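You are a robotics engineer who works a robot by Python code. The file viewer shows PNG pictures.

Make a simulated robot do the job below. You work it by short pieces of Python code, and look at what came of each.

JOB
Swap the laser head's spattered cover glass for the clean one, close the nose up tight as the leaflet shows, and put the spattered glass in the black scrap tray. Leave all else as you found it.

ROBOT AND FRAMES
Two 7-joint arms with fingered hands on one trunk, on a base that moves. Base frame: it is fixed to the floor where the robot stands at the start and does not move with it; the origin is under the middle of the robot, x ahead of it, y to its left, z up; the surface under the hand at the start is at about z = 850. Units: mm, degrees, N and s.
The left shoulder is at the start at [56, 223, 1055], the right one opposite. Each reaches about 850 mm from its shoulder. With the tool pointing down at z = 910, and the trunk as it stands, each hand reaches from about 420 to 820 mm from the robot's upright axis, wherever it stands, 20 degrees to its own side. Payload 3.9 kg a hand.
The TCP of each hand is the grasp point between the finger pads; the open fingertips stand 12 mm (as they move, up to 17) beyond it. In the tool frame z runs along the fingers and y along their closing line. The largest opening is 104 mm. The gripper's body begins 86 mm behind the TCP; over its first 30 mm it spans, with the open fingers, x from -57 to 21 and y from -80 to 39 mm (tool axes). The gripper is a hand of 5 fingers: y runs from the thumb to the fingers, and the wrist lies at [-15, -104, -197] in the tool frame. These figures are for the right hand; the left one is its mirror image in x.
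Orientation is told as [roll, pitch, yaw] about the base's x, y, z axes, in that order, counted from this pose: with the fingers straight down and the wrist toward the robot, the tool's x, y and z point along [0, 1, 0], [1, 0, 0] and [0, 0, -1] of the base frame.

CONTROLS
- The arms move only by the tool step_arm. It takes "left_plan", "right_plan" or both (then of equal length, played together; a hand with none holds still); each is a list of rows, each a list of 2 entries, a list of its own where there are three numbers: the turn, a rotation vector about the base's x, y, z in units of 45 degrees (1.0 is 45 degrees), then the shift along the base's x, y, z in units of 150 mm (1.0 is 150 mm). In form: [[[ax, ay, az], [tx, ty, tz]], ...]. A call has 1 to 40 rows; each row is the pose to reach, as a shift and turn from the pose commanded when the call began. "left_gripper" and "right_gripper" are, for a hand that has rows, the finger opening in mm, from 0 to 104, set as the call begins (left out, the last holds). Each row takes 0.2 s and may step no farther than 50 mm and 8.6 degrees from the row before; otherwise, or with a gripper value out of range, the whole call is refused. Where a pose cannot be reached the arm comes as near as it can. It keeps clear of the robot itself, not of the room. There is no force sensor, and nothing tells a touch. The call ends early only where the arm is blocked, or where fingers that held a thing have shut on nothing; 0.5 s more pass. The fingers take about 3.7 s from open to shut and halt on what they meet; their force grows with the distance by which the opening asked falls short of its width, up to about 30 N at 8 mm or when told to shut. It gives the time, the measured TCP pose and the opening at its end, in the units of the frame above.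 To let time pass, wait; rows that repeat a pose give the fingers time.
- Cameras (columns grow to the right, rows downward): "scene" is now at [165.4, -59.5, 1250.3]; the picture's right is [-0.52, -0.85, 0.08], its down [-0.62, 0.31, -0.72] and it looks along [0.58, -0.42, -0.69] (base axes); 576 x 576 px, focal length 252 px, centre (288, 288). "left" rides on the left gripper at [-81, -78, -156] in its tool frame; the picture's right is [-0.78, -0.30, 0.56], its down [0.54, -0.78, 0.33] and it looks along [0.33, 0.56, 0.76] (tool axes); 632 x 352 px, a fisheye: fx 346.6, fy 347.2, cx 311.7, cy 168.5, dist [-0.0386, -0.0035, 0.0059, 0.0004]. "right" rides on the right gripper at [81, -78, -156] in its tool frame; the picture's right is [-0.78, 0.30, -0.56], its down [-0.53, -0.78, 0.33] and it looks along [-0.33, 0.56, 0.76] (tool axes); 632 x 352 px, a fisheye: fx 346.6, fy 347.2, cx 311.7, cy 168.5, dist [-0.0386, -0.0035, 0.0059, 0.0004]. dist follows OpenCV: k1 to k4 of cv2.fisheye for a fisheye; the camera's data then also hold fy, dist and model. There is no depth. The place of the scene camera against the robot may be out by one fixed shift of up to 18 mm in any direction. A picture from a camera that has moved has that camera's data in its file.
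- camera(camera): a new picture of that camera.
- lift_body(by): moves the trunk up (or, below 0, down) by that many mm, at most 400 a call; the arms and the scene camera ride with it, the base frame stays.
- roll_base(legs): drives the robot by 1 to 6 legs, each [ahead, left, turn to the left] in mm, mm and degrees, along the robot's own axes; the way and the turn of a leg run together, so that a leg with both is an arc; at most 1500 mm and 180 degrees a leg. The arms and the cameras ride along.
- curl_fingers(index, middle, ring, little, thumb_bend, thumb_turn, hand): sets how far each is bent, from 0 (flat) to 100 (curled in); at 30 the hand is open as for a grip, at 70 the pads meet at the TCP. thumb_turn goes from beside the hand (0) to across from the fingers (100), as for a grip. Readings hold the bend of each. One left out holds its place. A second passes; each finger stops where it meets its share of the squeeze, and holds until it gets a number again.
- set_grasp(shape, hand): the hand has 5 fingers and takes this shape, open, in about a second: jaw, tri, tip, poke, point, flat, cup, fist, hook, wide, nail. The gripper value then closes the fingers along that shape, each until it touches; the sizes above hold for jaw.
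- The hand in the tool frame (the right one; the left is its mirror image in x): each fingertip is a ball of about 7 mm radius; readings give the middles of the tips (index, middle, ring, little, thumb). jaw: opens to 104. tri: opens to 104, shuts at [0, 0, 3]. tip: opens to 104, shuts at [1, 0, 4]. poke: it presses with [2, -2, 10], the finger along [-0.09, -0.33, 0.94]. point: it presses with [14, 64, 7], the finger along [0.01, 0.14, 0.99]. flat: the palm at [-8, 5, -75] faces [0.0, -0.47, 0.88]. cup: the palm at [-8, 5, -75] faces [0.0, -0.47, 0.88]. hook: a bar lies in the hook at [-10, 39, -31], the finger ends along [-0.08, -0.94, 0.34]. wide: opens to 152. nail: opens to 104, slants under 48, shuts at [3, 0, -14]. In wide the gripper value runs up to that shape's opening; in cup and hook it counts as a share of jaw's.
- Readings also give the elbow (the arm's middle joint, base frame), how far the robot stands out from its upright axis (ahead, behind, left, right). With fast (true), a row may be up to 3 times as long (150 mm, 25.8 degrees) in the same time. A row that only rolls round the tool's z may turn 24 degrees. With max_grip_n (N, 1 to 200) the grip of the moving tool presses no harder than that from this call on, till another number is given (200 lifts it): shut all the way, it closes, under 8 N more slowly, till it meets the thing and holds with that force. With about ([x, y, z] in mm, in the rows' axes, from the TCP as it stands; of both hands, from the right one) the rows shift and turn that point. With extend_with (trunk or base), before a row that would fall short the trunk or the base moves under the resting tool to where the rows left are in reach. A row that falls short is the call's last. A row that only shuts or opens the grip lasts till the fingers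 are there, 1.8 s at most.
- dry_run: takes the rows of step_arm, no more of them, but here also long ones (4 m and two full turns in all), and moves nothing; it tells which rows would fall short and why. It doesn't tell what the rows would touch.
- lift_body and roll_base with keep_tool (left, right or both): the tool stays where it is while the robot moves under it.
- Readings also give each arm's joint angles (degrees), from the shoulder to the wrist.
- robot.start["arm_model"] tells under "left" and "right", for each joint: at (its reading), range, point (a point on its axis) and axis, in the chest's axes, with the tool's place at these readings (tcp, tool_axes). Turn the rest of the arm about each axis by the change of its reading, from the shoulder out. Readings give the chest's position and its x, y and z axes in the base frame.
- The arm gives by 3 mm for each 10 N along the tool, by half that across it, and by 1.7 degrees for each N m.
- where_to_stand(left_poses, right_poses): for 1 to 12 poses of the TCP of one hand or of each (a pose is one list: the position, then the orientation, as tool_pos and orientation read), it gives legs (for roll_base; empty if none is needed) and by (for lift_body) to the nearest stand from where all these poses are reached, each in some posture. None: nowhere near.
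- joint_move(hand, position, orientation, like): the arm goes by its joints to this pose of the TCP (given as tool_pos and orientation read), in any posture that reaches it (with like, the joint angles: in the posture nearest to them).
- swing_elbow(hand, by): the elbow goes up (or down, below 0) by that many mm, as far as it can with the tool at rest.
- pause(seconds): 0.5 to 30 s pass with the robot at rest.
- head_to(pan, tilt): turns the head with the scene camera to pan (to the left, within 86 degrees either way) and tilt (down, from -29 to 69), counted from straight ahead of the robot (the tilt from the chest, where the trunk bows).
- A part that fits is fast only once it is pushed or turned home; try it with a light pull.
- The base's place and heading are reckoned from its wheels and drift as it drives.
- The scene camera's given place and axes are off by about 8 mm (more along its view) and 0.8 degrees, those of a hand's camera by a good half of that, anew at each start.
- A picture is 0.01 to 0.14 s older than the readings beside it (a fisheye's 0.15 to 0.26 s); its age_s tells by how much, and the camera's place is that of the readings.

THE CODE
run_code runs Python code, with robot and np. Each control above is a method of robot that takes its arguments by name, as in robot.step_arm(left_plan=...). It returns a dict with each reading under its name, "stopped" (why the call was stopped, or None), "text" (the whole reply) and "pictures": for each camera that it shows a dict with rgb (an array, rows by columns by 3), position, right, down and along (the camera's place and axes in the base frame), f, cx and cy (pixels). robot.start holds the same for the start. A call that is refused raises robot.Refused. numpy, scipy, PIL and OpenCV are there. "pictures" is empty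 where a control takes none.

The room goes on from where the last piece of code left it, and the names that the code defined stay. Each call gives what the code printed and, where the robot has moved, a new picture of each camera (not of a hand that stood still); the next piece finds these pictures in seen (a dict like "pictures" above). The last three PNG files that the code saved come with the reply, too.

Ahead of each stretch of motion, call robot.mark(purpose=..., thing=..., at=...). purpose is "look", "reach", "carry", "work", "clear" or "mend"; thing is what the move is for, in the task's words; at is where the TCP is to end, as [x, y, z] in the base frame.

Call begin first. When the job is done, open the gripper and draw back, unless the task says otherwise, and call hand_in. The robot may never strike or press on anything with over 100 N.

Request:
begin()

```text
The code runs in /workdir/runs/start0.
t: 0.0
left_tool_pos: [547.4, 93.8, 1128.6]
left_orientation: [-0.1, 0.1, 0.1]
left_finger_gap: 103.7
left_shape: jaw
left_bend: [30.0, 30.0, 30.0, 30.0, 30.0, 97.0]
left_fingertips: [[-5.9, 57.6, 3.0], [10.8, 59.3, 3.9], [28.0, 60.2, 0.2], [42.1, 57.5, -18.8], [0.3, -58.2, 1.7]]
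left_joint angles: [108.6, 19.2, -50.0, 86.9, 59.2, -115.3, 51.3]
left_elbow: [366.5, 315.4, 1119.8]
right_tool_pos: [455.5, -315.3, 1174.7]
right_orientation: [0.0, 0.1, -0.1]
right_finger_gap: 103.5
right_shape: jaw
right_bend: [30.0, 30.0, 30.0, 30.0, 30.0, 97.0]
right_fingertips: [[4.8, 57.6, 3.0], [-11.4, 58.6, 4.1], [-27.5, 58.5, 0.4], [-42.2, 56.9, -19.1], [0.1, -59.4, 1.6]]
right_joint angles: [118.5, 54.9, -50.9, 97.9, -97.6, 115.3, -142.2]
right_elbow: [243.2, -481.8, 1135.9]
trunk travel left (down, up): [-179.0, 212.0]
robot x, y, heading: [0.8, 2.2, -0.1]
stands out: [625.0, 422.0, 393.0, 562.0]
chest position: [18.6, -1.5, 1062.2]
chest axes: [[0.9867, 0.0002, -0.1625], [0.0, 1.0, 0.0011], [0.1625, -0.0011, 0.9867]]
head pan, tilt: [-31.7, 36.0]
at 0 s; pictures: scene, right, left
```

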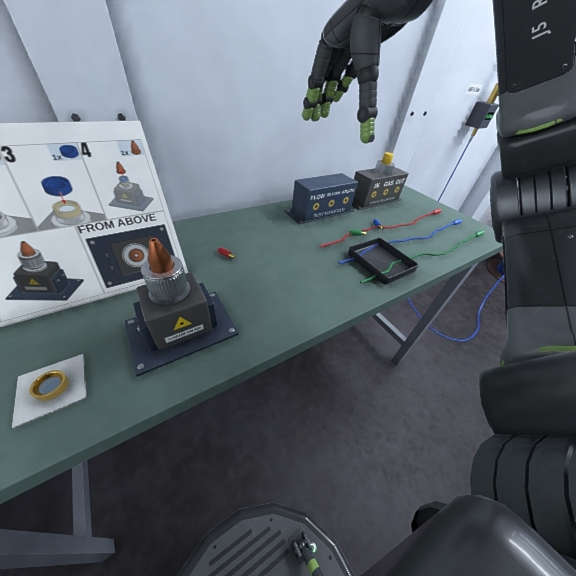

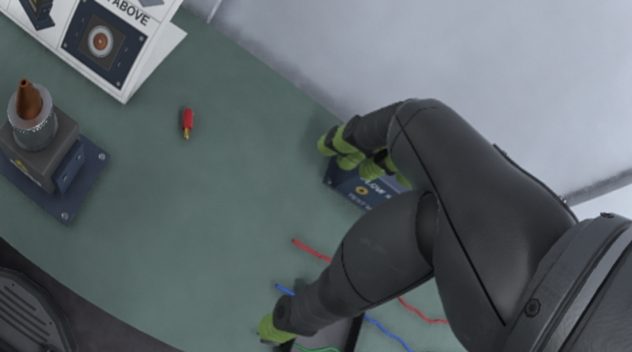

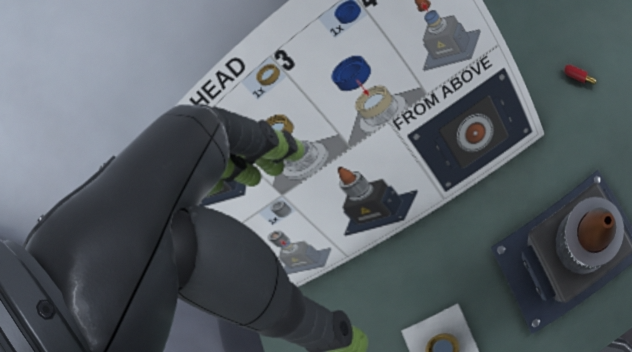

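```python
from PIL import Image
import cv2, json
print(robot.start.keys())
print(robot.start['arm_model'])
P0=robot.start['pictures']
for k,v in P0.items():
    print(k,{a:b for a,b in v.items() if a!='rgb'})
def save(p,name,box=None,s=3):
    im=Image.fromarray(np.asarray(p['rgb']).astype(np.uint8))
    if box: im=im.crop(box)
    im=im.resize((int(im.width*s),int(im.height*s)),Image.LANCZOS)
    im.save(name)
robot.mark(purpose="look",thing="leaflet",at=[547.4,93.8,1128.6])
r=robot.head_to(pan=15,tilt=25)
print(r['text'])
S1=robot.camera(camera='scene')['pictures']['scene']
save(S1,'s1.png',s=2)
```

```text
dict_keys(['stopped', 'text', 't', 'left_tool_pos', 'left_orientation', 'left_finger_gap', 'left_shape', 'left_bend', 'left_fingertips', 'left_joint angles', 'left_elbow', 'right_tool_pos', 'right_orientation', 'right_finger_gap', 'right_shape', 'right_bend', 'right_fingertips', 'right_joint angles', 'right_elbow', 'trunk travel left (down, up)', 'robot x, y, heading', 'stands out', 'chest position', 'chest axes', 'head pan, tilt', 'pictures', 'arm_model'])
{'left': {'at': [108.56, 19.15, -50.03, 86.88, 59.2, -115.31, 51.31], 'range': [[-66.0, 170.0], [-23.0, 147.0], [-147.0, 147.0], [2.0, 144.0], [-164.0, 164.0], [-115.0, 115.0], [-172.0, 172.0]], 'point': [[37.7, 154.7, 0.2], [37.8, 224.2, 0.1], [125.7, 256.5, 29.8], [331.6, 317.3, 112.9], [357.3, 256.5, 186.4], [373.9, 111.7, 331.5], [413.7, 111.7, 293.5]], 'axis': [[-0.0002, -1.0, 0.0011], [-0.3202, 0.0011, 0.9473], [-0.895, -0.3283, -0.3021], [0.445, -0.6077, -0.6578], [-0.081, 0.7042, -0.7053], [-0.5382, -0.6265, -0.5637], [-0.7237, 0.0008, 0.6901]], 'slides': [False, False, False, False, False, False, False], 'tcp': [509.1, 96.5, 153.9], 'tool_axes': [[-0.0007, 1.0, -0.0018], [0.9867, 0.001, 0.1626], [0.1626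, -0.0017, -0.9867]]}, 'right': {'at': [118.49, 54.86, -50.89, 97.87, -97.55, 115.28, -142.21], 'range': [[-66.0, 170.0], [-23.0, 147.0], [-147.0, 147.0], [2.0, 144.0], [-164.0, 164.0], [-115.0, 115.0], [-172.0, 172.0]], 'point': [[37.7, -152.4, 0.5], [37.7, -221.9, 0.6], [87.3, -302.2, 27.8], [208.3, -480.7, 108.3], [236.7, -442.0, 194.6], [274.5, -327.8, 361.4], [314.3, -327.9, 323.5]], 'axis': [[-0.0002, -1.0, 0.0011], [0.4788, -0.0011, -0.8779], [0.5051, -0.8176, 0.2765], [-0.8245, -0.3624, 0.4346], [0.1836, 0.5553, 0.8112], [-0.4223, 0.7897, -0.445], [0.7243, -0.0012, -0.6895]], 'slides': [False, False, False, False, False, False, False], 'tcp': [409.8, -313.1, 183.9], 'tool_axes': [[0.0003, 1.0, -0.0014], [0.9865, 0.0, 0.1635], [0.1635, -0.0015, -0.9865]]}}
scene {'position': array([ 165.4,  -59.5, 1250.3]), 'right': array([-0.519 , -0.8506,  0.0845]), 'down': array([-0.625 ,  0.3102, -0.7164]), 'along': array([ 0.5831, -0.4246, -0.6926]), 'f': 252.1, 'cx': 288.0, 'cy': 288.0, 'age_s': 0.045}
right {'position': array([ 378.1, -234.1, 1329.5]), 'right': array([ 0.296 , -0.7771,  0.5555]), 'down': array([-0.7783, -0.5333, -0.3314]), 'along': array([ 0.5538, -0.3342, -0.7627]), 'f': 346.6, 'cx': 311.7, 'cy': 168.5, 'fy': 347.2, 'dist': array([-0.0386, -0.0035,  0.0059,  0.0004]), 'model': 'fisheye', 'age_s': 0.212}
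left {'position': array([ 471.1,   13.5, 1284.2]), 'right': array([-0.2967, -0.7758, -0.5569]), 'down': array([-0.7778,  0.5347, -0.3304]), 'along': array([ 0.5541,  0.3352, -0.762 ]), 'f': 346.6, 'cx': 311.7, 'cy': 168.5, 'fy': 347.2, 'dist': array([-0.0386, -0.0035,  0.0059,  0.0004]), 'model': 'fisheye', 'age_s': 0.207}
t: 1.5
left_tool_pos: [547.6, 93.8, 1128.6]
left_orientation: [0.0, 0.2, 0.1]
left_finger_gap: 103.7
left_shape: jaw
left_bend: [30.0, 30.0, 30.0, 30.0, 30.0, 97.0]
left_fingertips: [[-5.9, 57.6, 3.0], [10.8, 59.3, 3.9], [28.0, 60.2, 0.2], [42.1, 57.5, -18.8], [0.3, -58.2, 1.7]]
left_joint angles: [108.6, 19.1, -50.1, 86.8, 59.2, -115.3, 51.2]
left_elbow: [366.5, 315.4, 1119.8]
right_tool_pos: [455.8, -315.3, 1175.0]
right_orientation: [0.1, 0.1, -0.1]
right_finger_gap: 103.5
right_shape: jaw
right_bend: [30.0, 30.0, 30.0, 30.0, 30.0, 97.0]
right_fingertips: [[4.8, 57.6, 3.0], [-11.4, 58.6, 4.1], [-27.5, 58.5, 0.4], [-42.2, 56.9, -19.1], [0.1, -59.4, 1.6]]
right_joint angles: [118.5, 54.8, -50.9, 97.7, -97.5, 115.3, -142.3]
right_elbow: [243.2, -481.8, 1135.9]
trunk travel left (down, up): [-179.0, 212.0]
robot x, y, heading: [0.8, 2.2, -0.1]
stands out: [625.0, 422.0, 393.0, 561.0]
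chest position: [18.6, -1.5, 1062.2]
chest axes: [[0.9867, 0.0002, -0.1625], [0.0, 1.0, 0.0011], [0.1625, -0.0011, 0.9867]]
head pan, tilt: [14.9, 25.1]
at 2 s; pictures: scene, s1.png
```

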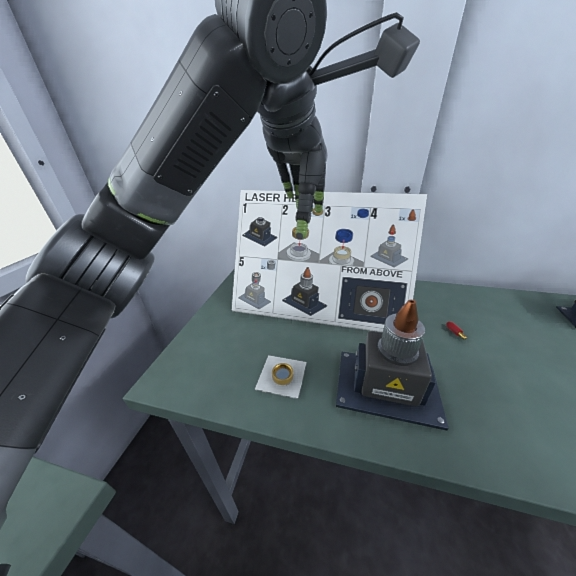

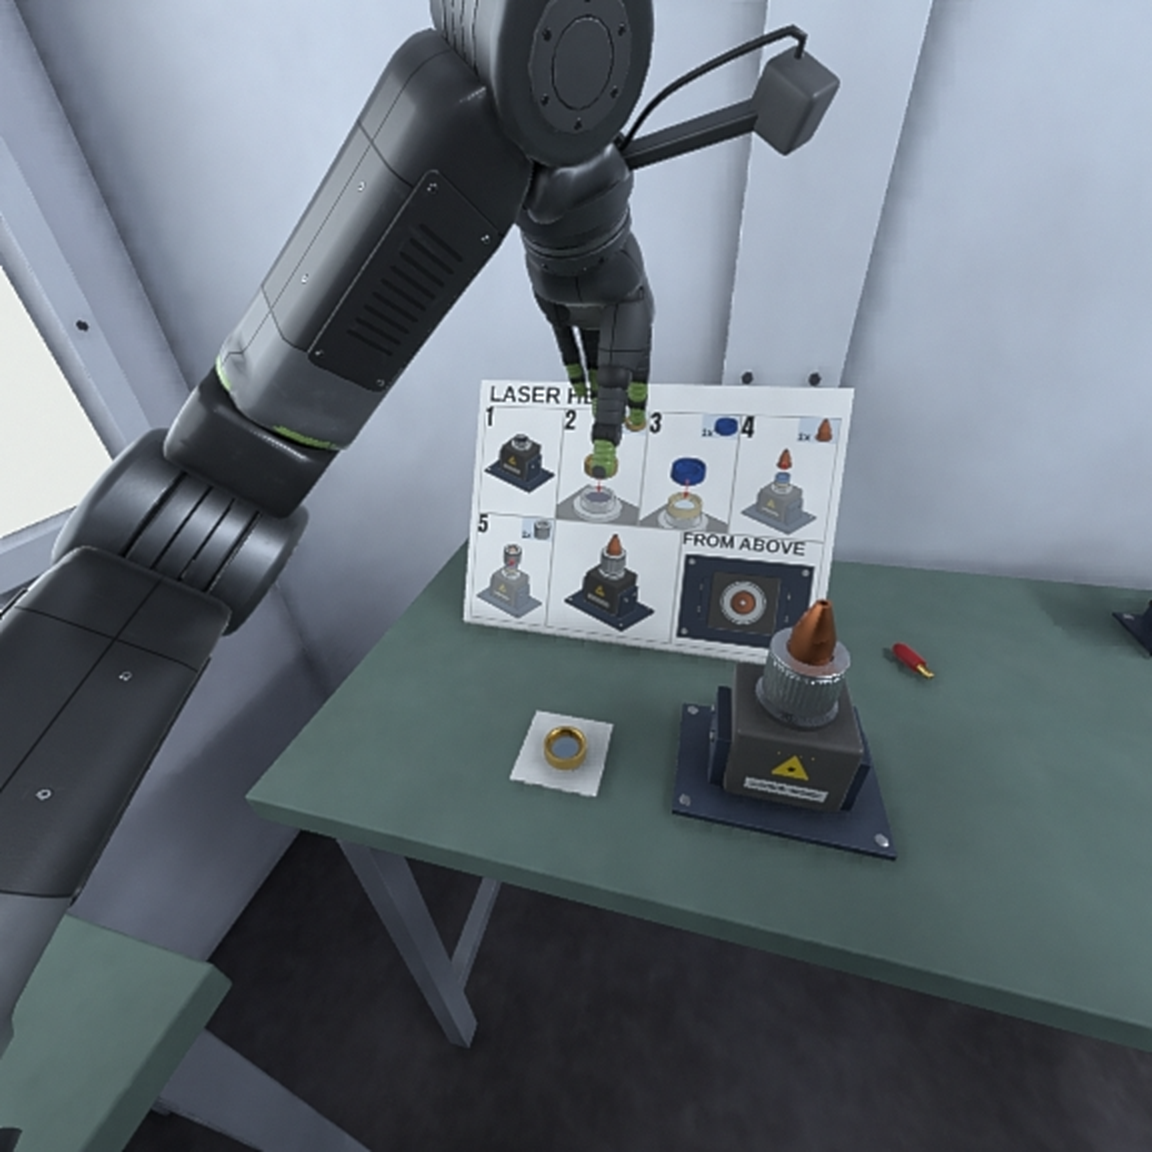

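```python
def snap(cam,n=4):
    ps=[robot.camera(camera=cam)['pictures'][cam] for i in range(n)]
    p=dict(ps[-1]); p['rgb']=np.mean([np.asarray(q['rgb'],float) for q in ps],0)
    return p
S1=snap('scene'); L0=snap('left'); R0=snap('right')
save(S1,'a.png',(225,180,435,340),6)
save(L0,'b.png',(180,0,560,300),4)
save(S1,'c.png',(245,290,465,440),6)
print({a:b for a,b in S1.items() if a!='rgb'})
```

```text
{'position': array([ 188.6,   28.9, 1268.7]), 'right': array([ 0.2532, -0.9665, -0.0428]), 'down': array([-0.5517, -0.108 , -0.8271]), 'along': array([ 0.7947,  0.233 , -0.5605]), 'f': 252.1, 'cx': 288.0, 'cy': 288.0, 'age_s': 0.021}
at 2 s; pictures: a.png, b.png, c.png
```

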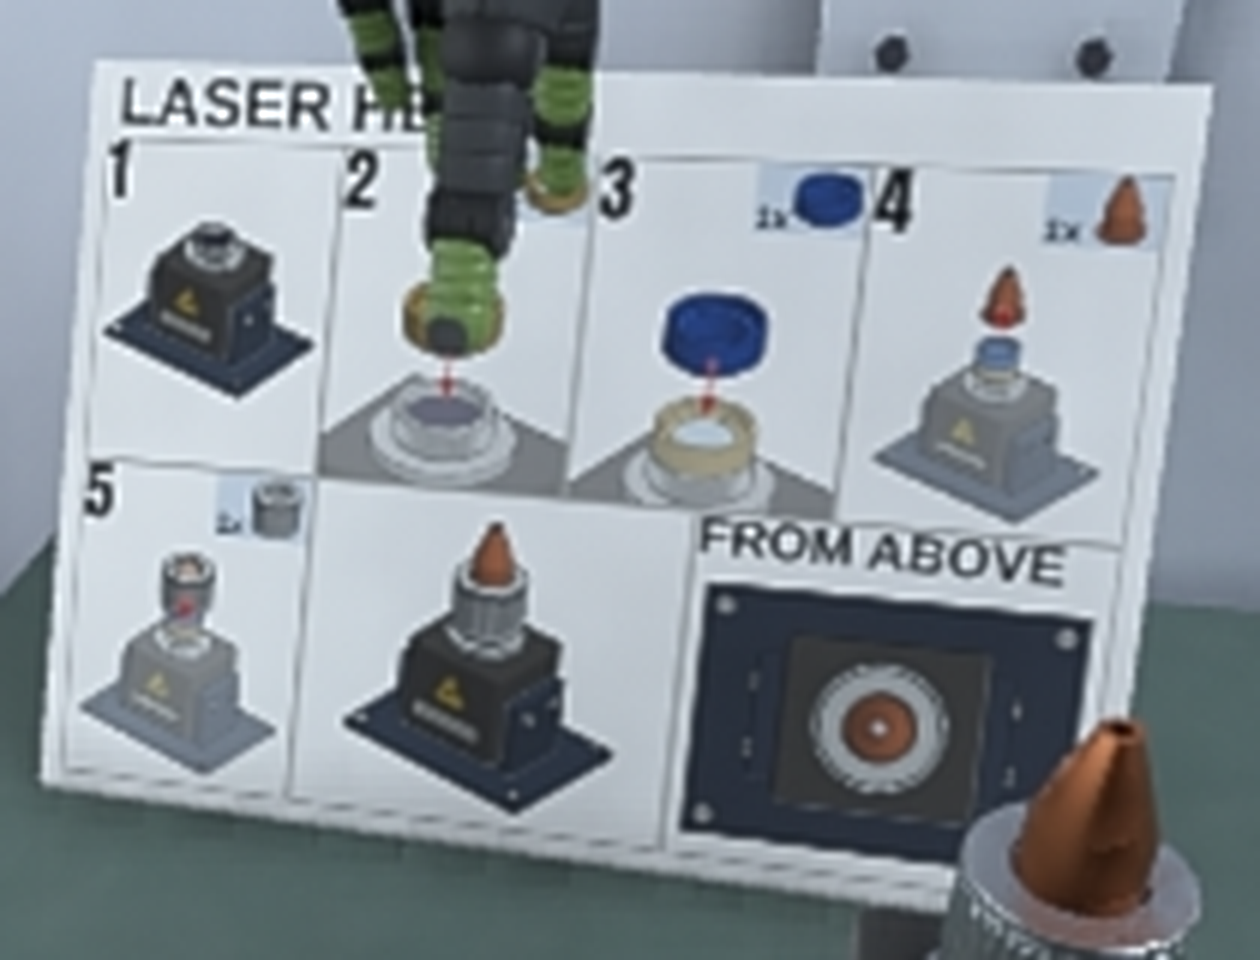

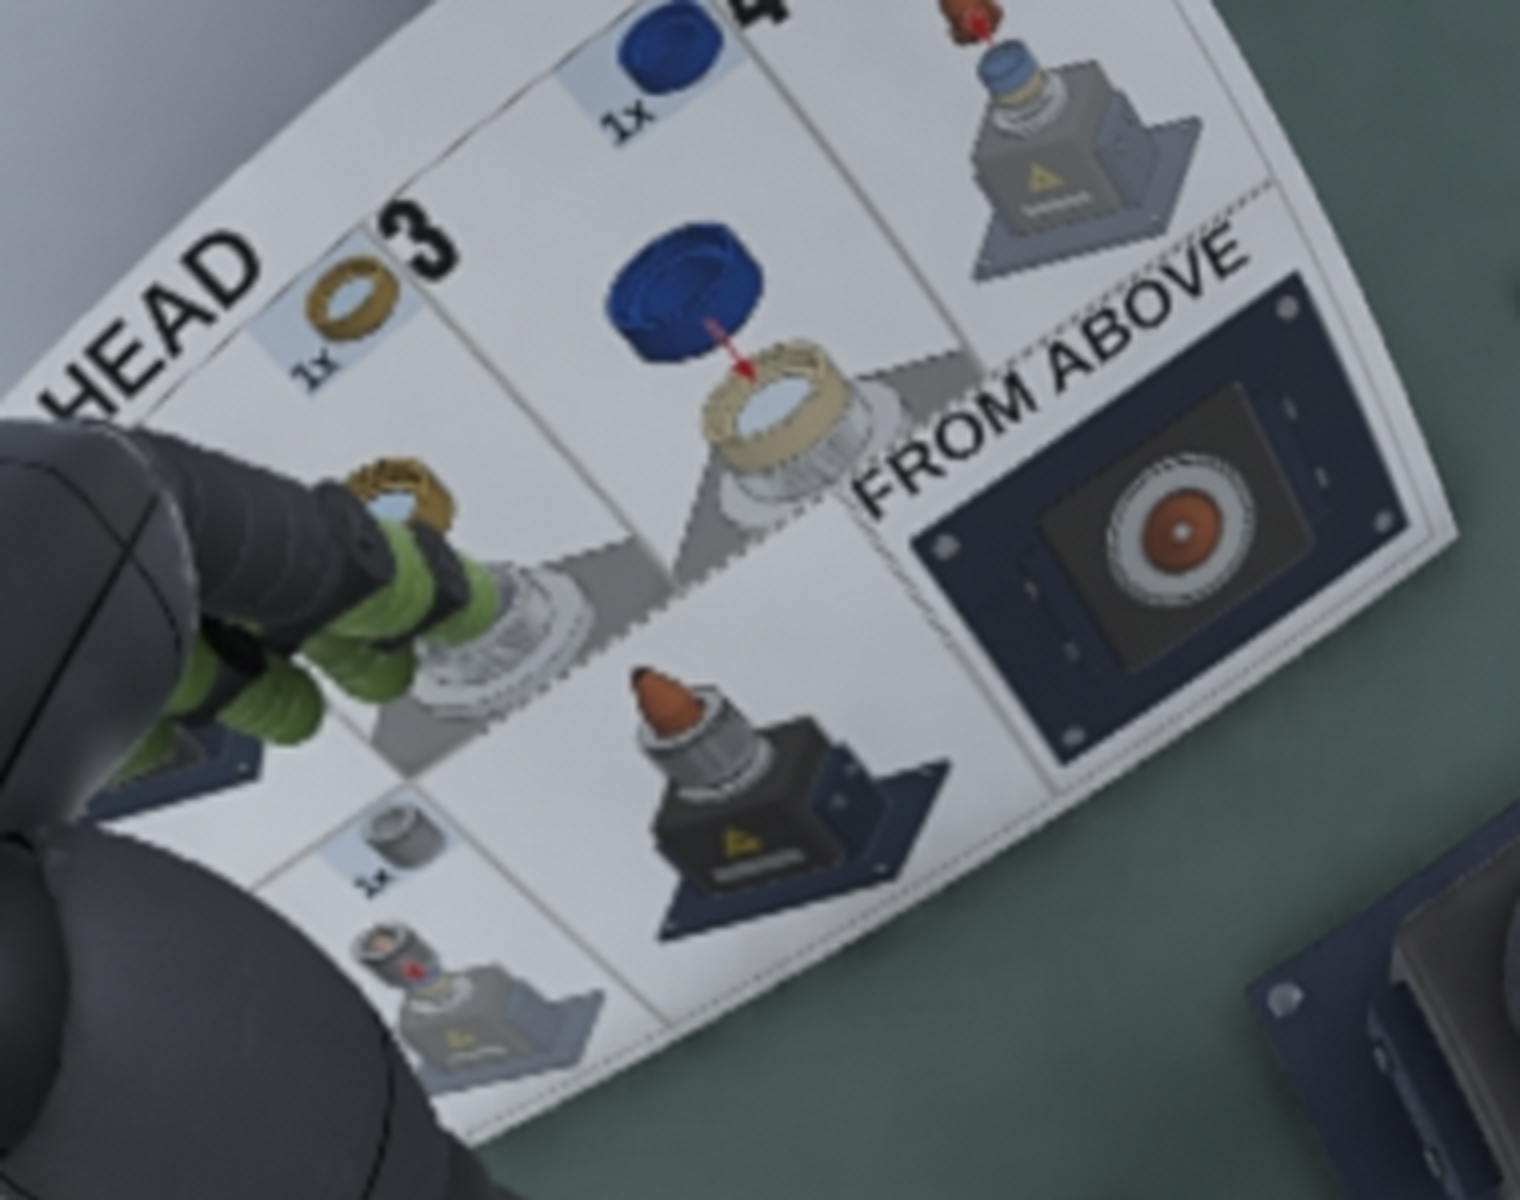

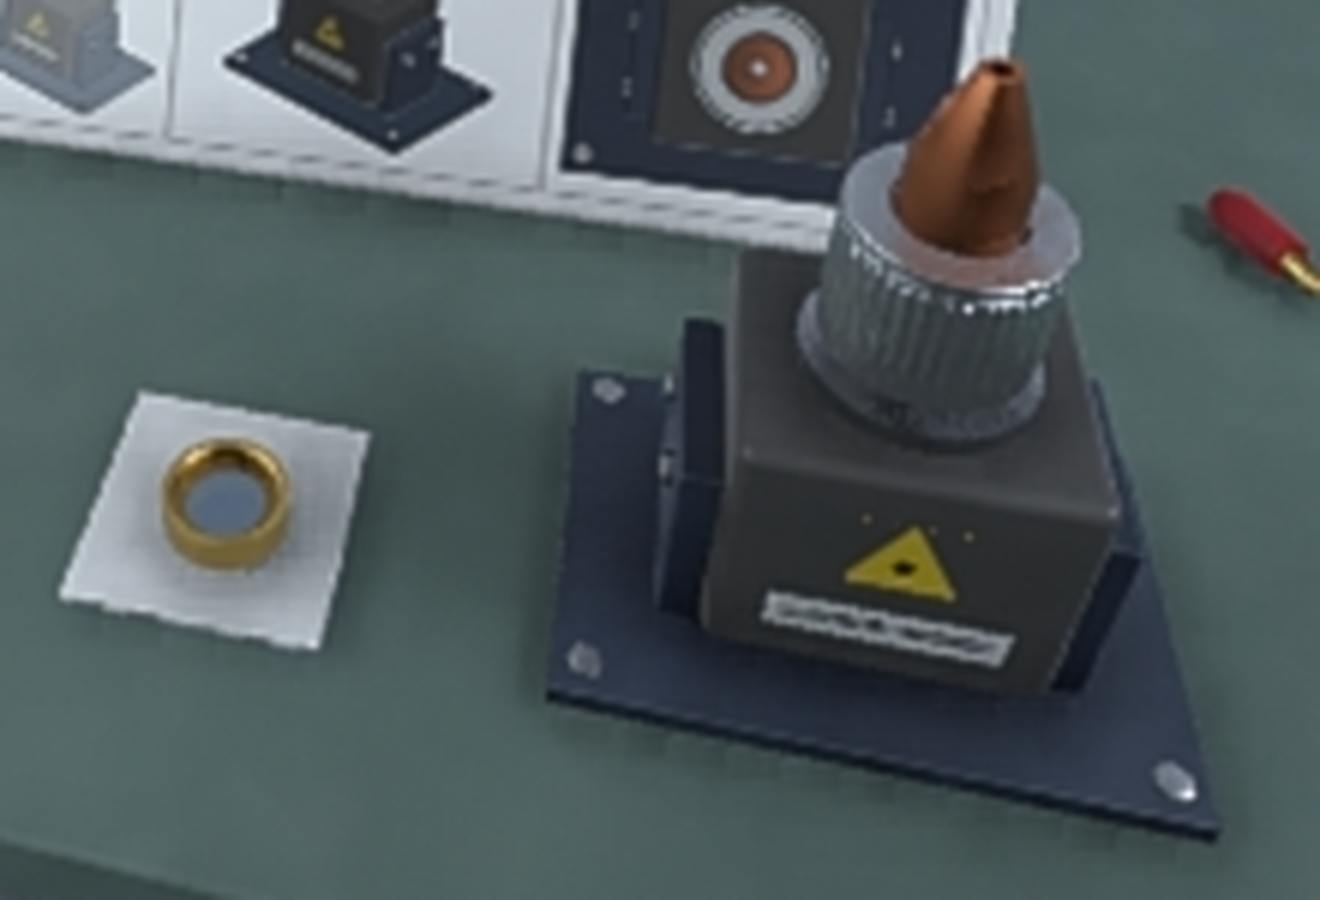

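```python
S0=P0['scene']
save(L0,'a.png',(392,152,632,352),6)
save(R0,'b.png',(0,50,220,240),6)
save(S0,'c.png',(0,220,250,440),6)
```

```text
at 2 s; pictures: a.png, b.png, c.png
```

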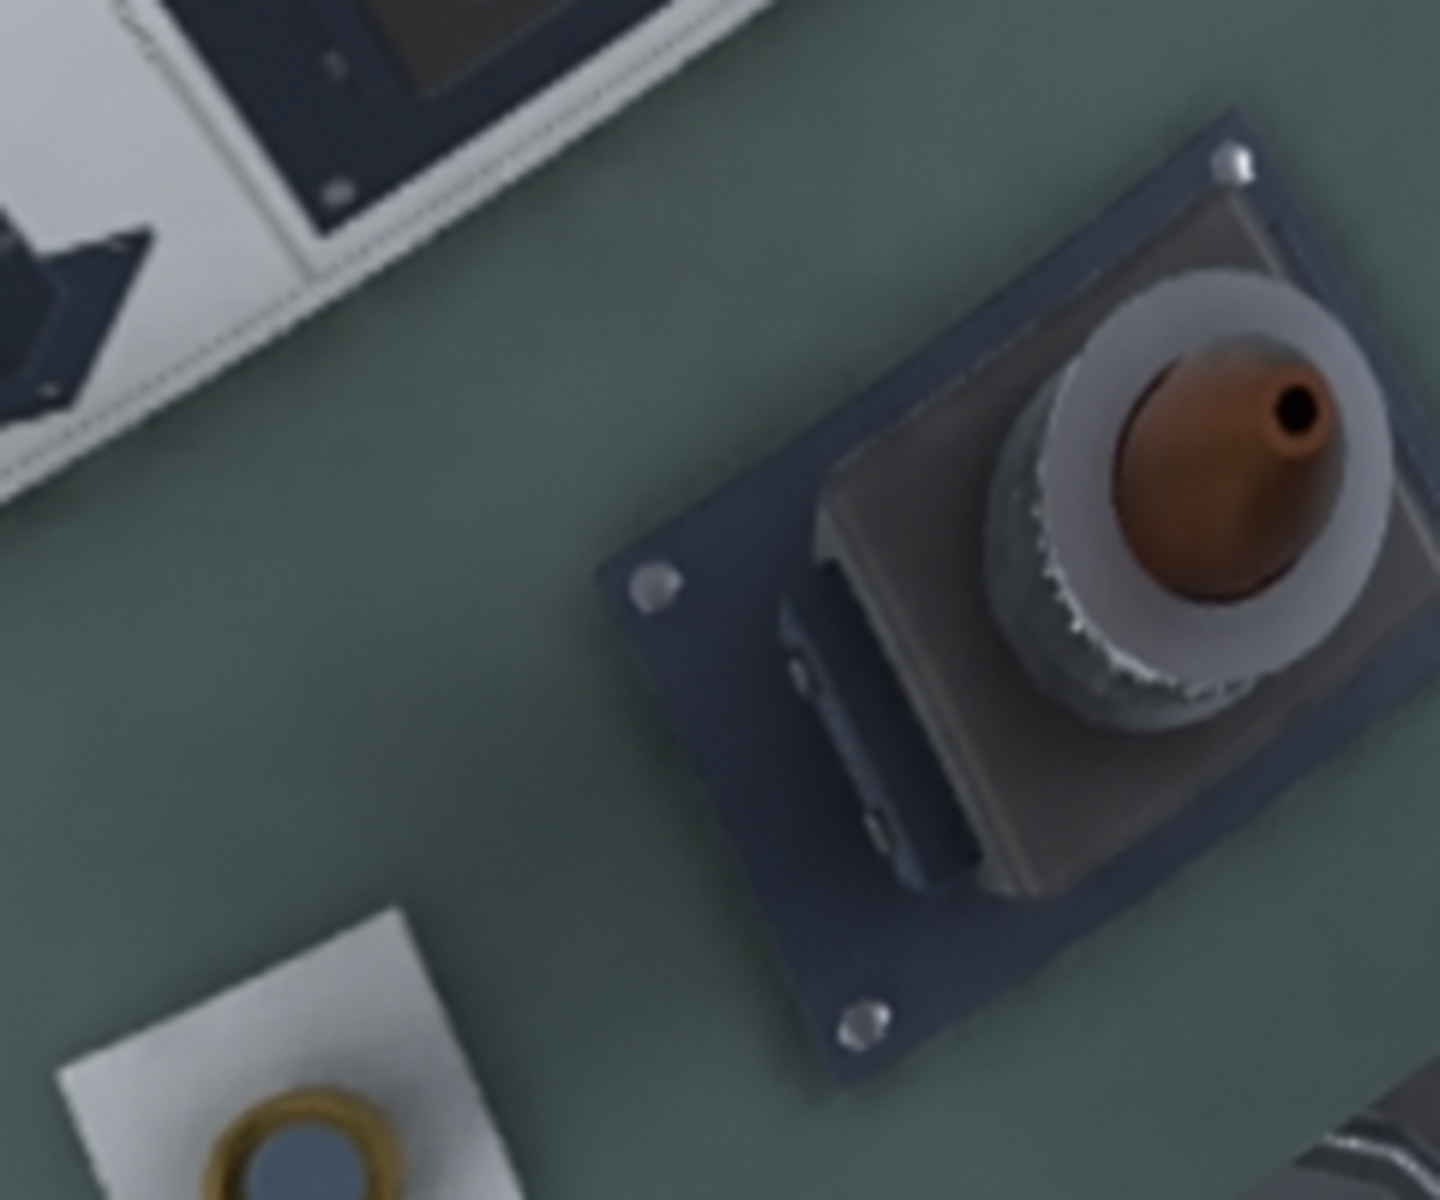

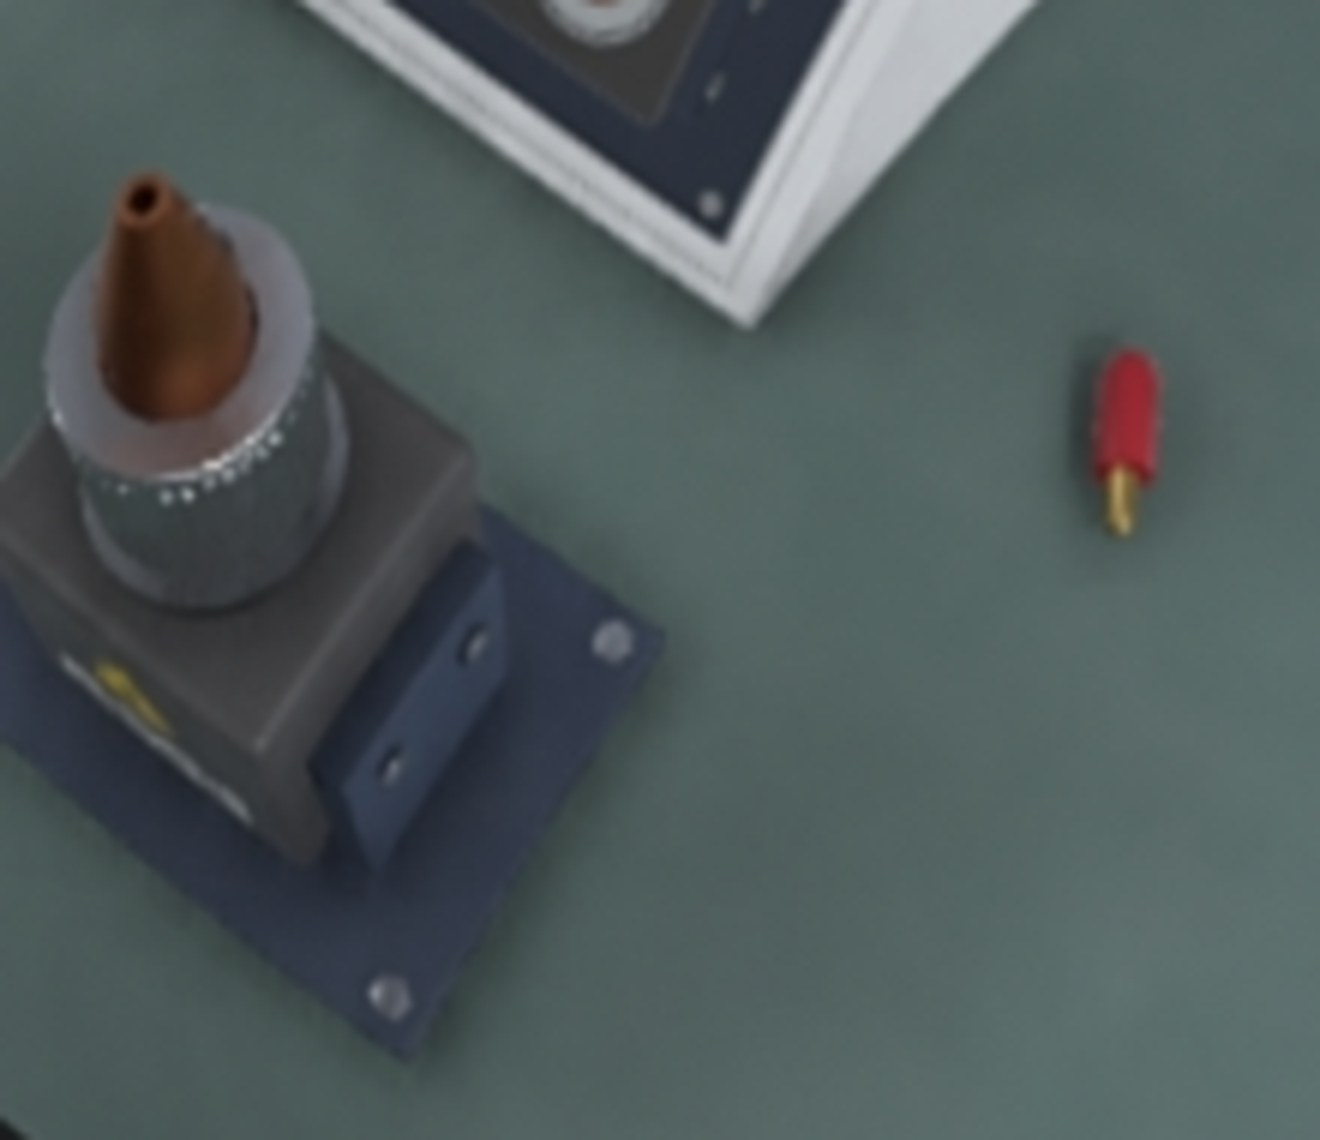

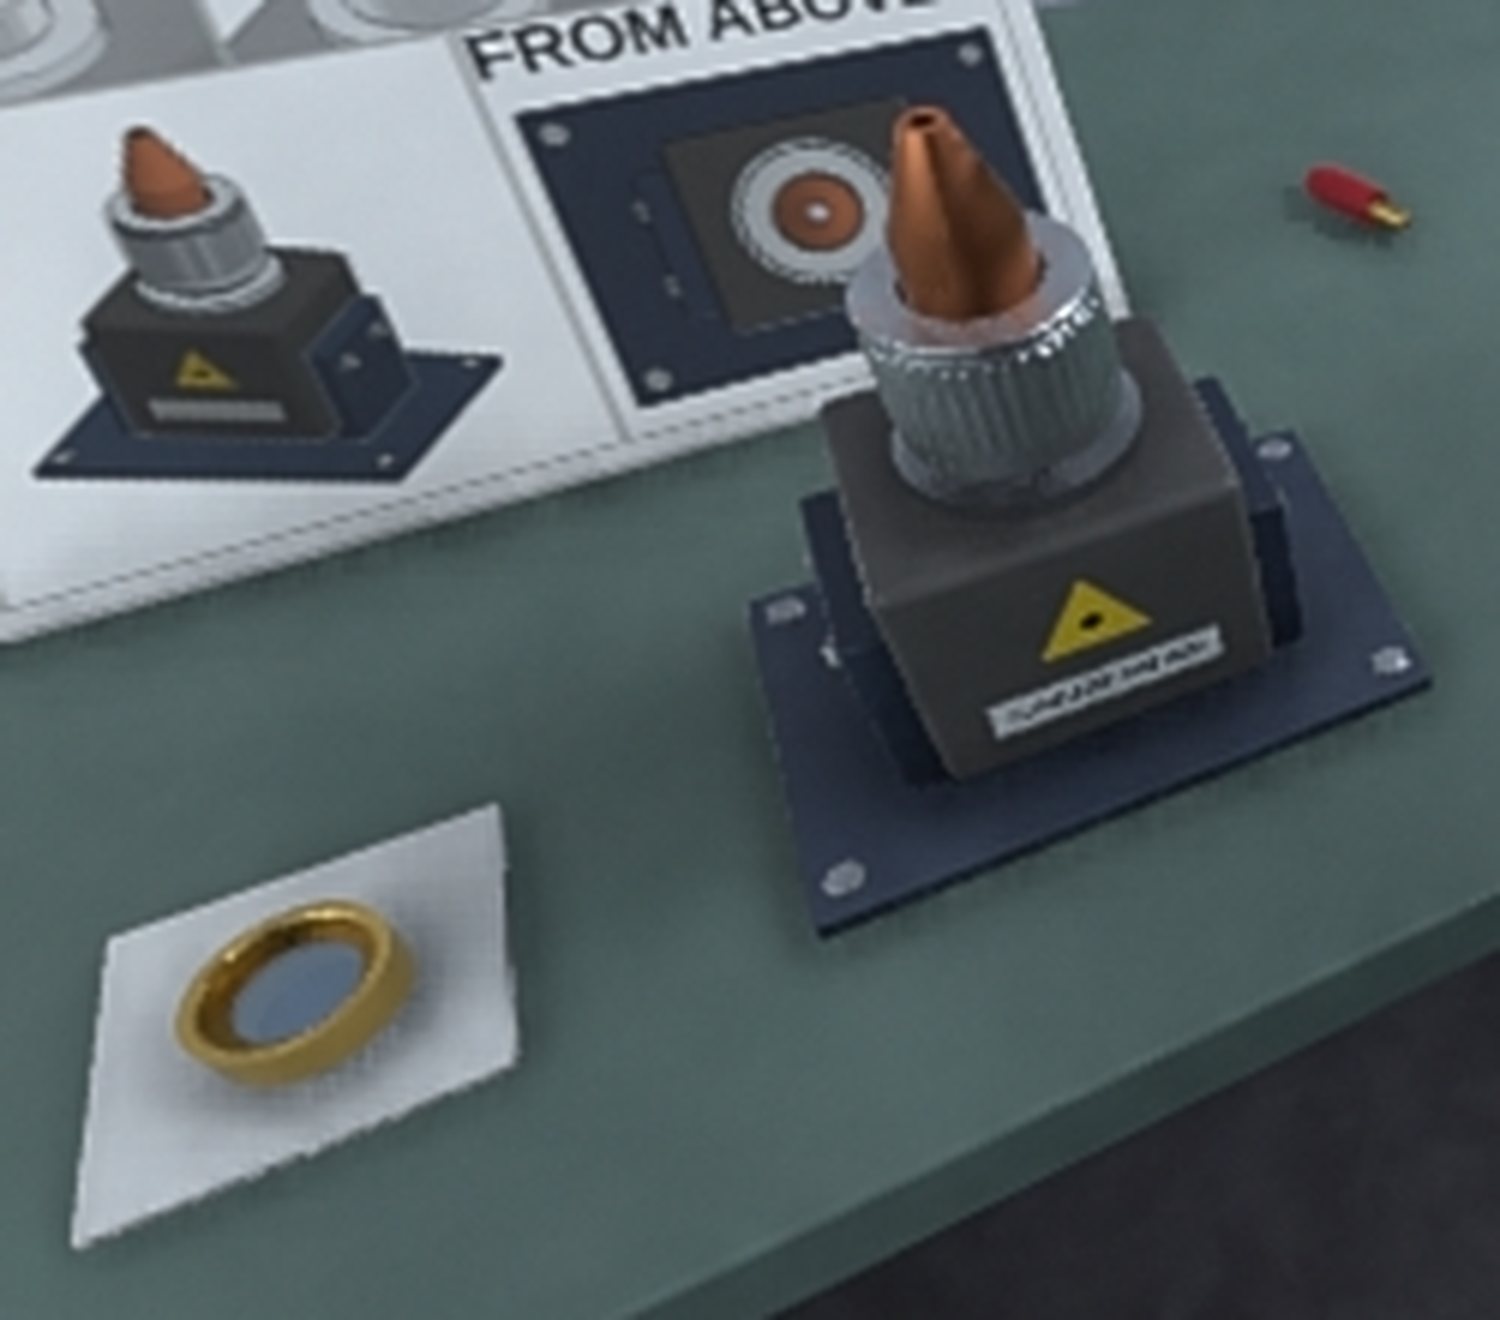

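```python
from scipy.spatial.transform import Rotation as Rot
from scipy.optimize import least_squares
np.set_printoptions(precision=2,suppress=True,linewidth=150)
CAL={'scene':np.zeros(6),'left':np.zeros(6),'right':np.zeros(6)}
S0['cam']='scene';S1['cam']='scene';L0['cam']='left';R0['cam']='right'
def snap(cam,n=4):
    ps=[robot.camera(camera=cam)['pictures'][cam] for i in range(n)]
    p=dict(ps[-1]); p['rgb']=np.mean([np.asarray(q['rgb'],float) for q in ps],0); p['cam']=cam
    return p
def pose(p,cal=None):
    c=(cal or CAL)[p['cam']]
    R=np.array([p['right'],p['down'],p['along']]).T
    u,s,vt=np.linalg.svd(R); R=u@vt
    return np.array(p['position'])+R@c[:3], R@Rot.from_rotvec(np.radians(c[3:])).as_matrix()
def proj(p,X,cal=None):
    o,R=pose(p,cal); q=(np.atleast_2d(X)-o)@R
    if p.get('model')=='fisheye':
        r=np.hypot(q[:,0],q[:,1]); th=np.arctan2(r,q[:,2]); k=p['dist']
        td=th*(1+k[0]*th**2+k[1]*th**4+k[2]*th**6+k[3]*th**8)
        return np.c_[p['cx']+p['f']*td*q[:,0]/r, p['cy']+p['fy']*td*q[:,1]/r]
    return np.c_[p['cx']+p['f']*q[:,0]/q[:,2],p['cy']+p['f']*q[:,1]/q[:,2]]
def ray(p,uv,cal=None):
    o,R=pose(p,cal)
    x=(uv[0]-p['cx'])/p['f']; y=(uv[1]-p['cy'])/p.get('fy',p['f'])
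    if p.get('model')=='fisheye':
        td=np.hypot(x,y); th=td; k=p['dist']
        for i in range(20): th=td/(1+k[0]*th**2+k[1]*th**4+k[2]*th**6+k[3]*th**8)
        d=np.array([np.sin(th)*x/td,np.sin(th)*y/td,np.cos(th)])
    else:
        d=np.array([x,y,1]); d/=np.linalg.norm(d)
    return o,R@d
def onz(p,uv,z):
    o,d=ray(p,uv); return o+d*(z-o[2])/d[2]
def tri(obs):
    A=np.zeros((3,3));b=np.zeros(3)
    for p,uv in obs:
        o,d=ray(p,uv); M=np.eye(3)-np.outer(d,d); A+=M;b+=M@o
    X=np.linalg.solve(A,b)
    return X,[ (proj(p,X)[0]-uv).round(1) for p,uv in obs]
def c(box,s): return lambda x,y: np.array([box[0]+x/s,box[1]+y/s])
l=c((392,152),6); r_=c((0,50),6); s0=c((0,220),6); s1=c((245,290),6); s1a=c((225,180),6); lb=c((180,0),4)
OBS={
'tip':[(L0,l(1296,409)),(R0,r_(143,198)),(S0,s0(922,120)),(S1,s1(1001,70))],
'scrFL':[(L0,l(655,587)),(S0,s0(785,609)),(S1,s1(608,388))],
'scrNL':[(L0,l(864,1025)),(S0,s0(843,877)),(S1,s1(584,659))],
'scrFR':[(L0,l(1233,163)),(R0,r_(613,640)),(S0,s0(1273,448))],
'scrNR':[(R0,r_(390,998)),(S0,s0(1391,660)),(S1,s1(1175,780))],
'wFR':[(L0,l(396,906)),(S0,s0(497,803)),(S1,s1(372,434))],
'wFL':[(L0,l(57,1073)),(S0,s0(109,941)),(S1,s1(140,392))],
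'lfNL':[(L0,l(338,191)),(S0,s0(657,380)),(S1,s1(582,152))],
'lfNR':[(L0,lb(1384,521)),(R0,r_(710,204))],
'lfFR':[(L0,lb(1288,306)),(S0,s0(970,53)),(S1,s1a(1066,637))],
'lfFL':[(L0,lb(945,546)),(S0,s0(554,134)),(S1,s1a(726,604))],
'lfc':[(L0,lb(1182,531)),(S0,s0(818,211)),(S1,s1a(879,728))],
'plug':[(R0,r_(1120,535)),(S0,s0(1410,220))],
}
for k,o in OBS.items(): print(k,*tri(o))
```

```text
tip [ 479.54  -63.44 1056.68] [array([-1.8, -7.6]), array([-3.6, -5.4]), array([-4.8,  1.5]), array([8.1, 5.4])]
scrFL [524.07  11.35 888.09] [array([-1.7, -1. ]), array([-5.3,  0.1]), array([4.3, 3.1])]
scrNL [429.26  11.2  887.98] [array([-2. , -0.8]), array([-5.7,  0.2]), array([5., 4.])]
scrFR [ 526.07 -139.22  879.72] [array([ 0.9, -2.8]), array([-1.3, -0.6]), array([-0.,  1.])]
scrNR [ 436.19 -137.19  874.2 ] [array([ 0.2, -4.7]), array([-3.2,  0.5]), array([6.8, 6. ])]
wFR [495.17  82.54 882.45] [array([-1.7, -0.7]), array([-5.4,  0.3]), array([3.6, 2.8])]
wFL [494.27 158.62 883.26] [array([-2.1, -0.4]), array([-6.4,  0.4]), array([3.4, 2.8])]
lfNL [621.67  28.57 902.18] [array([-2. , -0.7]), array([-4.6,  0.1]), array([3.6, 2.1])]
lfNR [628.2  -93.64 884.31] [array([-0.4, -1.1]), array([-0.7,  0.6])]
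lfFR [661.43 -87.31 967.94] [array([-2.1, -1.1]), array([-4.5,  0.1]), array([4.7, 2. ])]
lfFL [660.26  28.54 968.66] [array([-1.6, -1.4]), array([-5.2,  0.3]), array([3.6, 1.8])]
lfc [641.34 -29.35 935.17] [array([-1.8, -1.1]), array([-4.5,  0.3]), array([4.1, 2. ])]
plug [ 620.7  -228.66  882.13] [array([-0.2, -0.7]), array([0.4, 0.1])]
at 2 s; pictures: none, as the robot has not moved
```

```python
def bundle(OBS,extra=None,verbose=True):
    keys=list(OBS); X0=np.array([tri(OBS[k])[0] for k in keys])
    cams=['scene','left','right']
    sig={'scene':np.array([10,10,14,.8,.8,.8]),'left':np.array([3,3,4,.4,.4,.4]),'right':np.array([3,3,4,.4,.4,.4])}
    def f(x):
        cal={c:x[6*i:6*i+6] for i,c in enumerate(cams)}
        X=x[18:].reshape(-1,3); res=[cal[c]/sig[c] for c in cams]
        for k,Xi in zip(keys,X):
            for p,uv in OBS[k]: res.append((proj(p,Xi,cal)[0]-uv)/0.4)
        if extra: res.append(extra(dict(zip(keys,X))))
        return np.concatenate(res)
    s=least_squares(f,np.r_[np.concatenate([CAL[c] for c in cams]),X0.ravel()],loss='soft_l1',f_scale=2)
    for i,c in enumerate(cams): CAL[c]=s.x[6*i:6*i+6]
    X=dict(zip(keys,s.x[18:].reshape(-1,3)))
    cov=np.linalg.inv(s.jac.T@s.jac); sd=np.sqrt(np.diag(cov))
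    if verbose:
        print(CAL,s.cost,sd[:18])
        for i,k in enumerate(keys): print(k,X[k],sd[18+3*i:21+3*i],[tuple((proj(p,X[k])[0]-uv).round(1).tolist()) for p,uv in OBS[k]])
    return X
def extra(X):
    z=np.array([X[k][2] for k in ['scrFL','scrFR','scrNL','scrNR']])
    return np.r_[(z-z.mean())/0.2,(X['wFL'][2]-X['wFR'][2])/0.2]
X=bundle(OBS,extra)
```

```text
{'scene': array([ -8.94,  14.02, -11.5 ,   0.11,   0.7 ,   0.08]), 'left': array([-3.74, -0.33,  5.13,  0.04, -0.21,  0.68]), 'right': array([-1.18, -0.36, -8.5 , -0.05, -0.11,  0.05])} 9.753532209663721 [1.72 3.13 2.47 0.18 0.24 0.14 2.48 2.25 4.28 0.25 0.28 0.24 2.57 2.22 3.73 0.27 0.32 0.25]
tip [ 478.11  -57.42 1047.75] [3.5  2.02 5.15] [(-0.1, -0.1), (-0.2, -0.1), (0.1, 0.2), (0.2, -0.1)]
scrFL [528.31  17.64 865.27] [4.39 2.39 6.86] [(0.1, -0.1), (-0.2, -0.1), (-0.0, 0.2)]
scrNL [428.47  18.34 865.27] [3.39 2.04 6.86] [(-0.2, 0.1), (0.2, -0.0), (0.1, -0.1)]
scrFR [ 527.87 -132.43  865.27] [4.53 2.44 6.86] [(0.0, 0.0), (0.1, -0.0), (-0.0, 0.0)]
scrNR [ 427.31 -132.41  865.27] [3.5  2.14 6.86] [(0.0, -0.1), (-0.3, -0.1), (0.1, 0.2)]
wFR [498.78  92.98 858.8 ] [4.07 2.65 6.95] [(0.1, 0.0), (0.2, 0.0), (-0.4, -0.2)]
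wFL [498.83 173.11 858.81] [4.06 3.2  6.95] [(-0.0, -0.0), (-0.0, -0.1), (0.0, 0.1)]
lfNL [631.05  34.68 880.34] [5.56 2.83 6.93] [(-0.1, 0.1), (0.1, -0.1), (-0.0, 0.0)]
lfNR [629.66 -86.36 880.9 ] [5.6  2.68 6.86] [(-0.0, -0.0), (-0.0, 0.0)]
lfFR [669.88 -86.8  951.32] [5.99 2.83 6.26] [(0.0, -0.0), (-0.1, 0.0), (0.1, 0.1)]
lfFL [671.1   34.4  950.72] [5.92 2.95 6.28] [(0.1, -0.0), (-0.0, 0.1), (-0.1, -0.1)]
lfc [650.37 -26.15 915.98] [5.75 2.73 6.59] [(0.1, -0.0), (-0.0, 0.1), (-0.0, -0.1)]
plug [ 626.26 -224.82  865.85] [6.05 3.21 7.46] [(0.0, 0.1), (-0.2, -0.1)]
at 2 s; pictures: none, as the robot has not moved
```

```python
from PIL import ImageDraw
def circ(c,r,z,n=72):
    a=np.linspace(0,2*np.pi,n+1); return np.c_[c[0]+r*np.cos(a),c[1]+r*np.sin(a),np.full(n+1,z)]
def over(p,name,curves=(),pts=(),box=None,s=6,gain=1.0,ctr=None,half=60):
    if ctr is not None:
        u=proj(p,ctr)[0]; box=(int(u[0]-half),int(u[1]-half),int(u[0]+half),int(u[1]+half))
    a=np.clip(np.asarray(p['rgb'],float)*gain,0,255).astype(np.uint8)
    im=Image.fromarray(a)
    if box is None: box=(0,0,im.width,im.height)
    im=im.crop(box); im=im.resize((int(im.width*s),int(im.height*s)),Image.BICUBIC)
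    d=ImageDraw.Draw(im); cols=['red','lime','cyan','yellow','magenta','orange','white']
    for i,C in enumerate(curves):
        u=(proj(p,C)-np.array(box[:2]))*s
        for q in u: d.ellipse([q[0]-1.2,q[1]-1.2,q[0]+1.2,q[1]+1.2],fill=cols[i%7])
    for i,Q in enumerate(pts):
        q=(proj(p,Q)[0]-np.array(box[:2]))*s
        d.line([q[0]-6,q[1],q[0]+6,q[1]],fill=cols[i%7]); d.line([q[0],q[1]-6,q[0],q[1]+6],fill=cols[i%7])
    im.save(name); print(name,'box',box,'s',s)
    return box
def fitcirc(obs,x0,fix={}):
    # obs: list of (p,[uv]); params x,y,z,r
    idx=[i for i in range(4) if i not in fix]
    def full(x):
        v=np.array(x0,float); v[idx]=x
        for i,a in fix.items(): v[i]=a
        return v
    def f(x):
        v=full(x); return [np.linalg.norm(onz(p,uv,v[2])[:2]-v[:2])-v[3] for p,uvs in obs for uv in uvs]
    s=least_squares(f,np.array(x0,float)[idx]); return full(s.x),np.array(s.fun).round(1)
print('nut top',fitcirc([(L0,[l(1220,267),l(1393,460),l(1042,470),l(1200,688),l(1100,305),l(1330,625)]),(R0,[r_(46,360),r_(316,315),r_(225,203),r_(165,478)]),(S0,[s0(846,293),s0(1094,262),s0(960,349)]),(S1,[s1(840,200),s1(1082,240),s1(985,293)])],[478,-57,990,27]))
print('glass top',fitcirc([(L0,[l(310,1087),l(205,1185),l(395,1150),l(240,1112)]),(S0,[s0(177,1020),s0(398,940),s0(330,900),s0(250,1063),s0(240,930),s0(335,1028)]),(S1,[s1(163,490),s1(291,490),s1(228,437),s1(228,543)])],[460,133,870,18]))
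print('flange',fitcirc([(L0,[l(985,560),l(1150,731),l(1030,680)]),(R0,[r_(200,606),r_(349,440),r_(82,500),r_(300,560)]),(S0,[s0(890,450),s0(1142,410),s0(1020,510)]),(S1,[s1(797,330),s1(1046,380),s1(940,442)])],[478,-57,950,30]))
print('box corners',tri([(L0,l(1035,895)),(S0,s0(877,605)),(S1,s1(737,465))]),tri([(R0,r_(262,750)),(S0,s0(1240,482)),(S1,s1(1118,518))]))
T=857
for n,uv in dict(a=(378,238),b=(417,263),c=(384,277),d=(347,250)).items(): print('tray',onz(S0,uv,T+15))
for uv in [(125,398),(576,511),(232,310),(412,331)]: print('table/leaflet',onz(S1,uv,T))
print(onz(S1,s1(60,598),T+1),onz(S1,s1(321,648),T+1))
print('leaf top R',tri([(S0,(141,121)),(S1,s1a(1214,86))]))
save(S0,'a.png',(280,140,500,310),6)
```

```text
nut top (array([ 478.77,  -57.43, 1003.59,   27.27]), array([-0.8,  0.1, -0.9,  0.3,  1.1, -0.3,  0.1,  0.2, -0.3, -0.1, -0.1, -0. , -0.9,  0.7,  0.1,  0.7]))
glass top (array([454.59, 129.45, 875.41,  20.16]), array([ 0.2, -0.5, -0. ,  0.1,  0.3,  0.6, -0.7,  0.4,  1. ,  0.7, -0.4, -0.4, -0.2, -0.9]))
flange (array([478.38, -57.24, 954.39,  30.36]), array([-0.6,  0.1,  0.1, -0.7,  0.2, -0.4, -0.4,  0.4, -0.1,  0.9, -0.1,  0.7, -0.2]))
box corners (array([440.37, -13.68, 944.72]), [array([-1. ,  0.7]), array([0.3, 0.8]), array([ 0.9, -0.7])]) (array([ 441.11, -100.94,  946.17]), [array([0.2, 0.5]), array([-0.5,  0. ]), array([ 0.2, -0.1])])
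tray [ 528.83 -625.08  872.  ]
tray [ 397.48 -632.68  872.  ]
tray [ 397.95 -506.64  872.  ]
tray [ 522.   -498.31  872.  ]
table/leaflet [351.7  397.13 857.  ]
table/leaflet [ 349.12 -265.6   857.  ]
table/leaflet [624.24 312.28 857.  ]
table/leaflet [ 636.02 -121.54  857.  ]
[418.43 172.85 858.  ] [419.74  92.58 858.  ]
leaf top R (array([ 779.62, -114.21, 1118.06]), [array([0. , 0.1]), array([ 0. , -0.1])])
at 2 s; pictures: a.png
```

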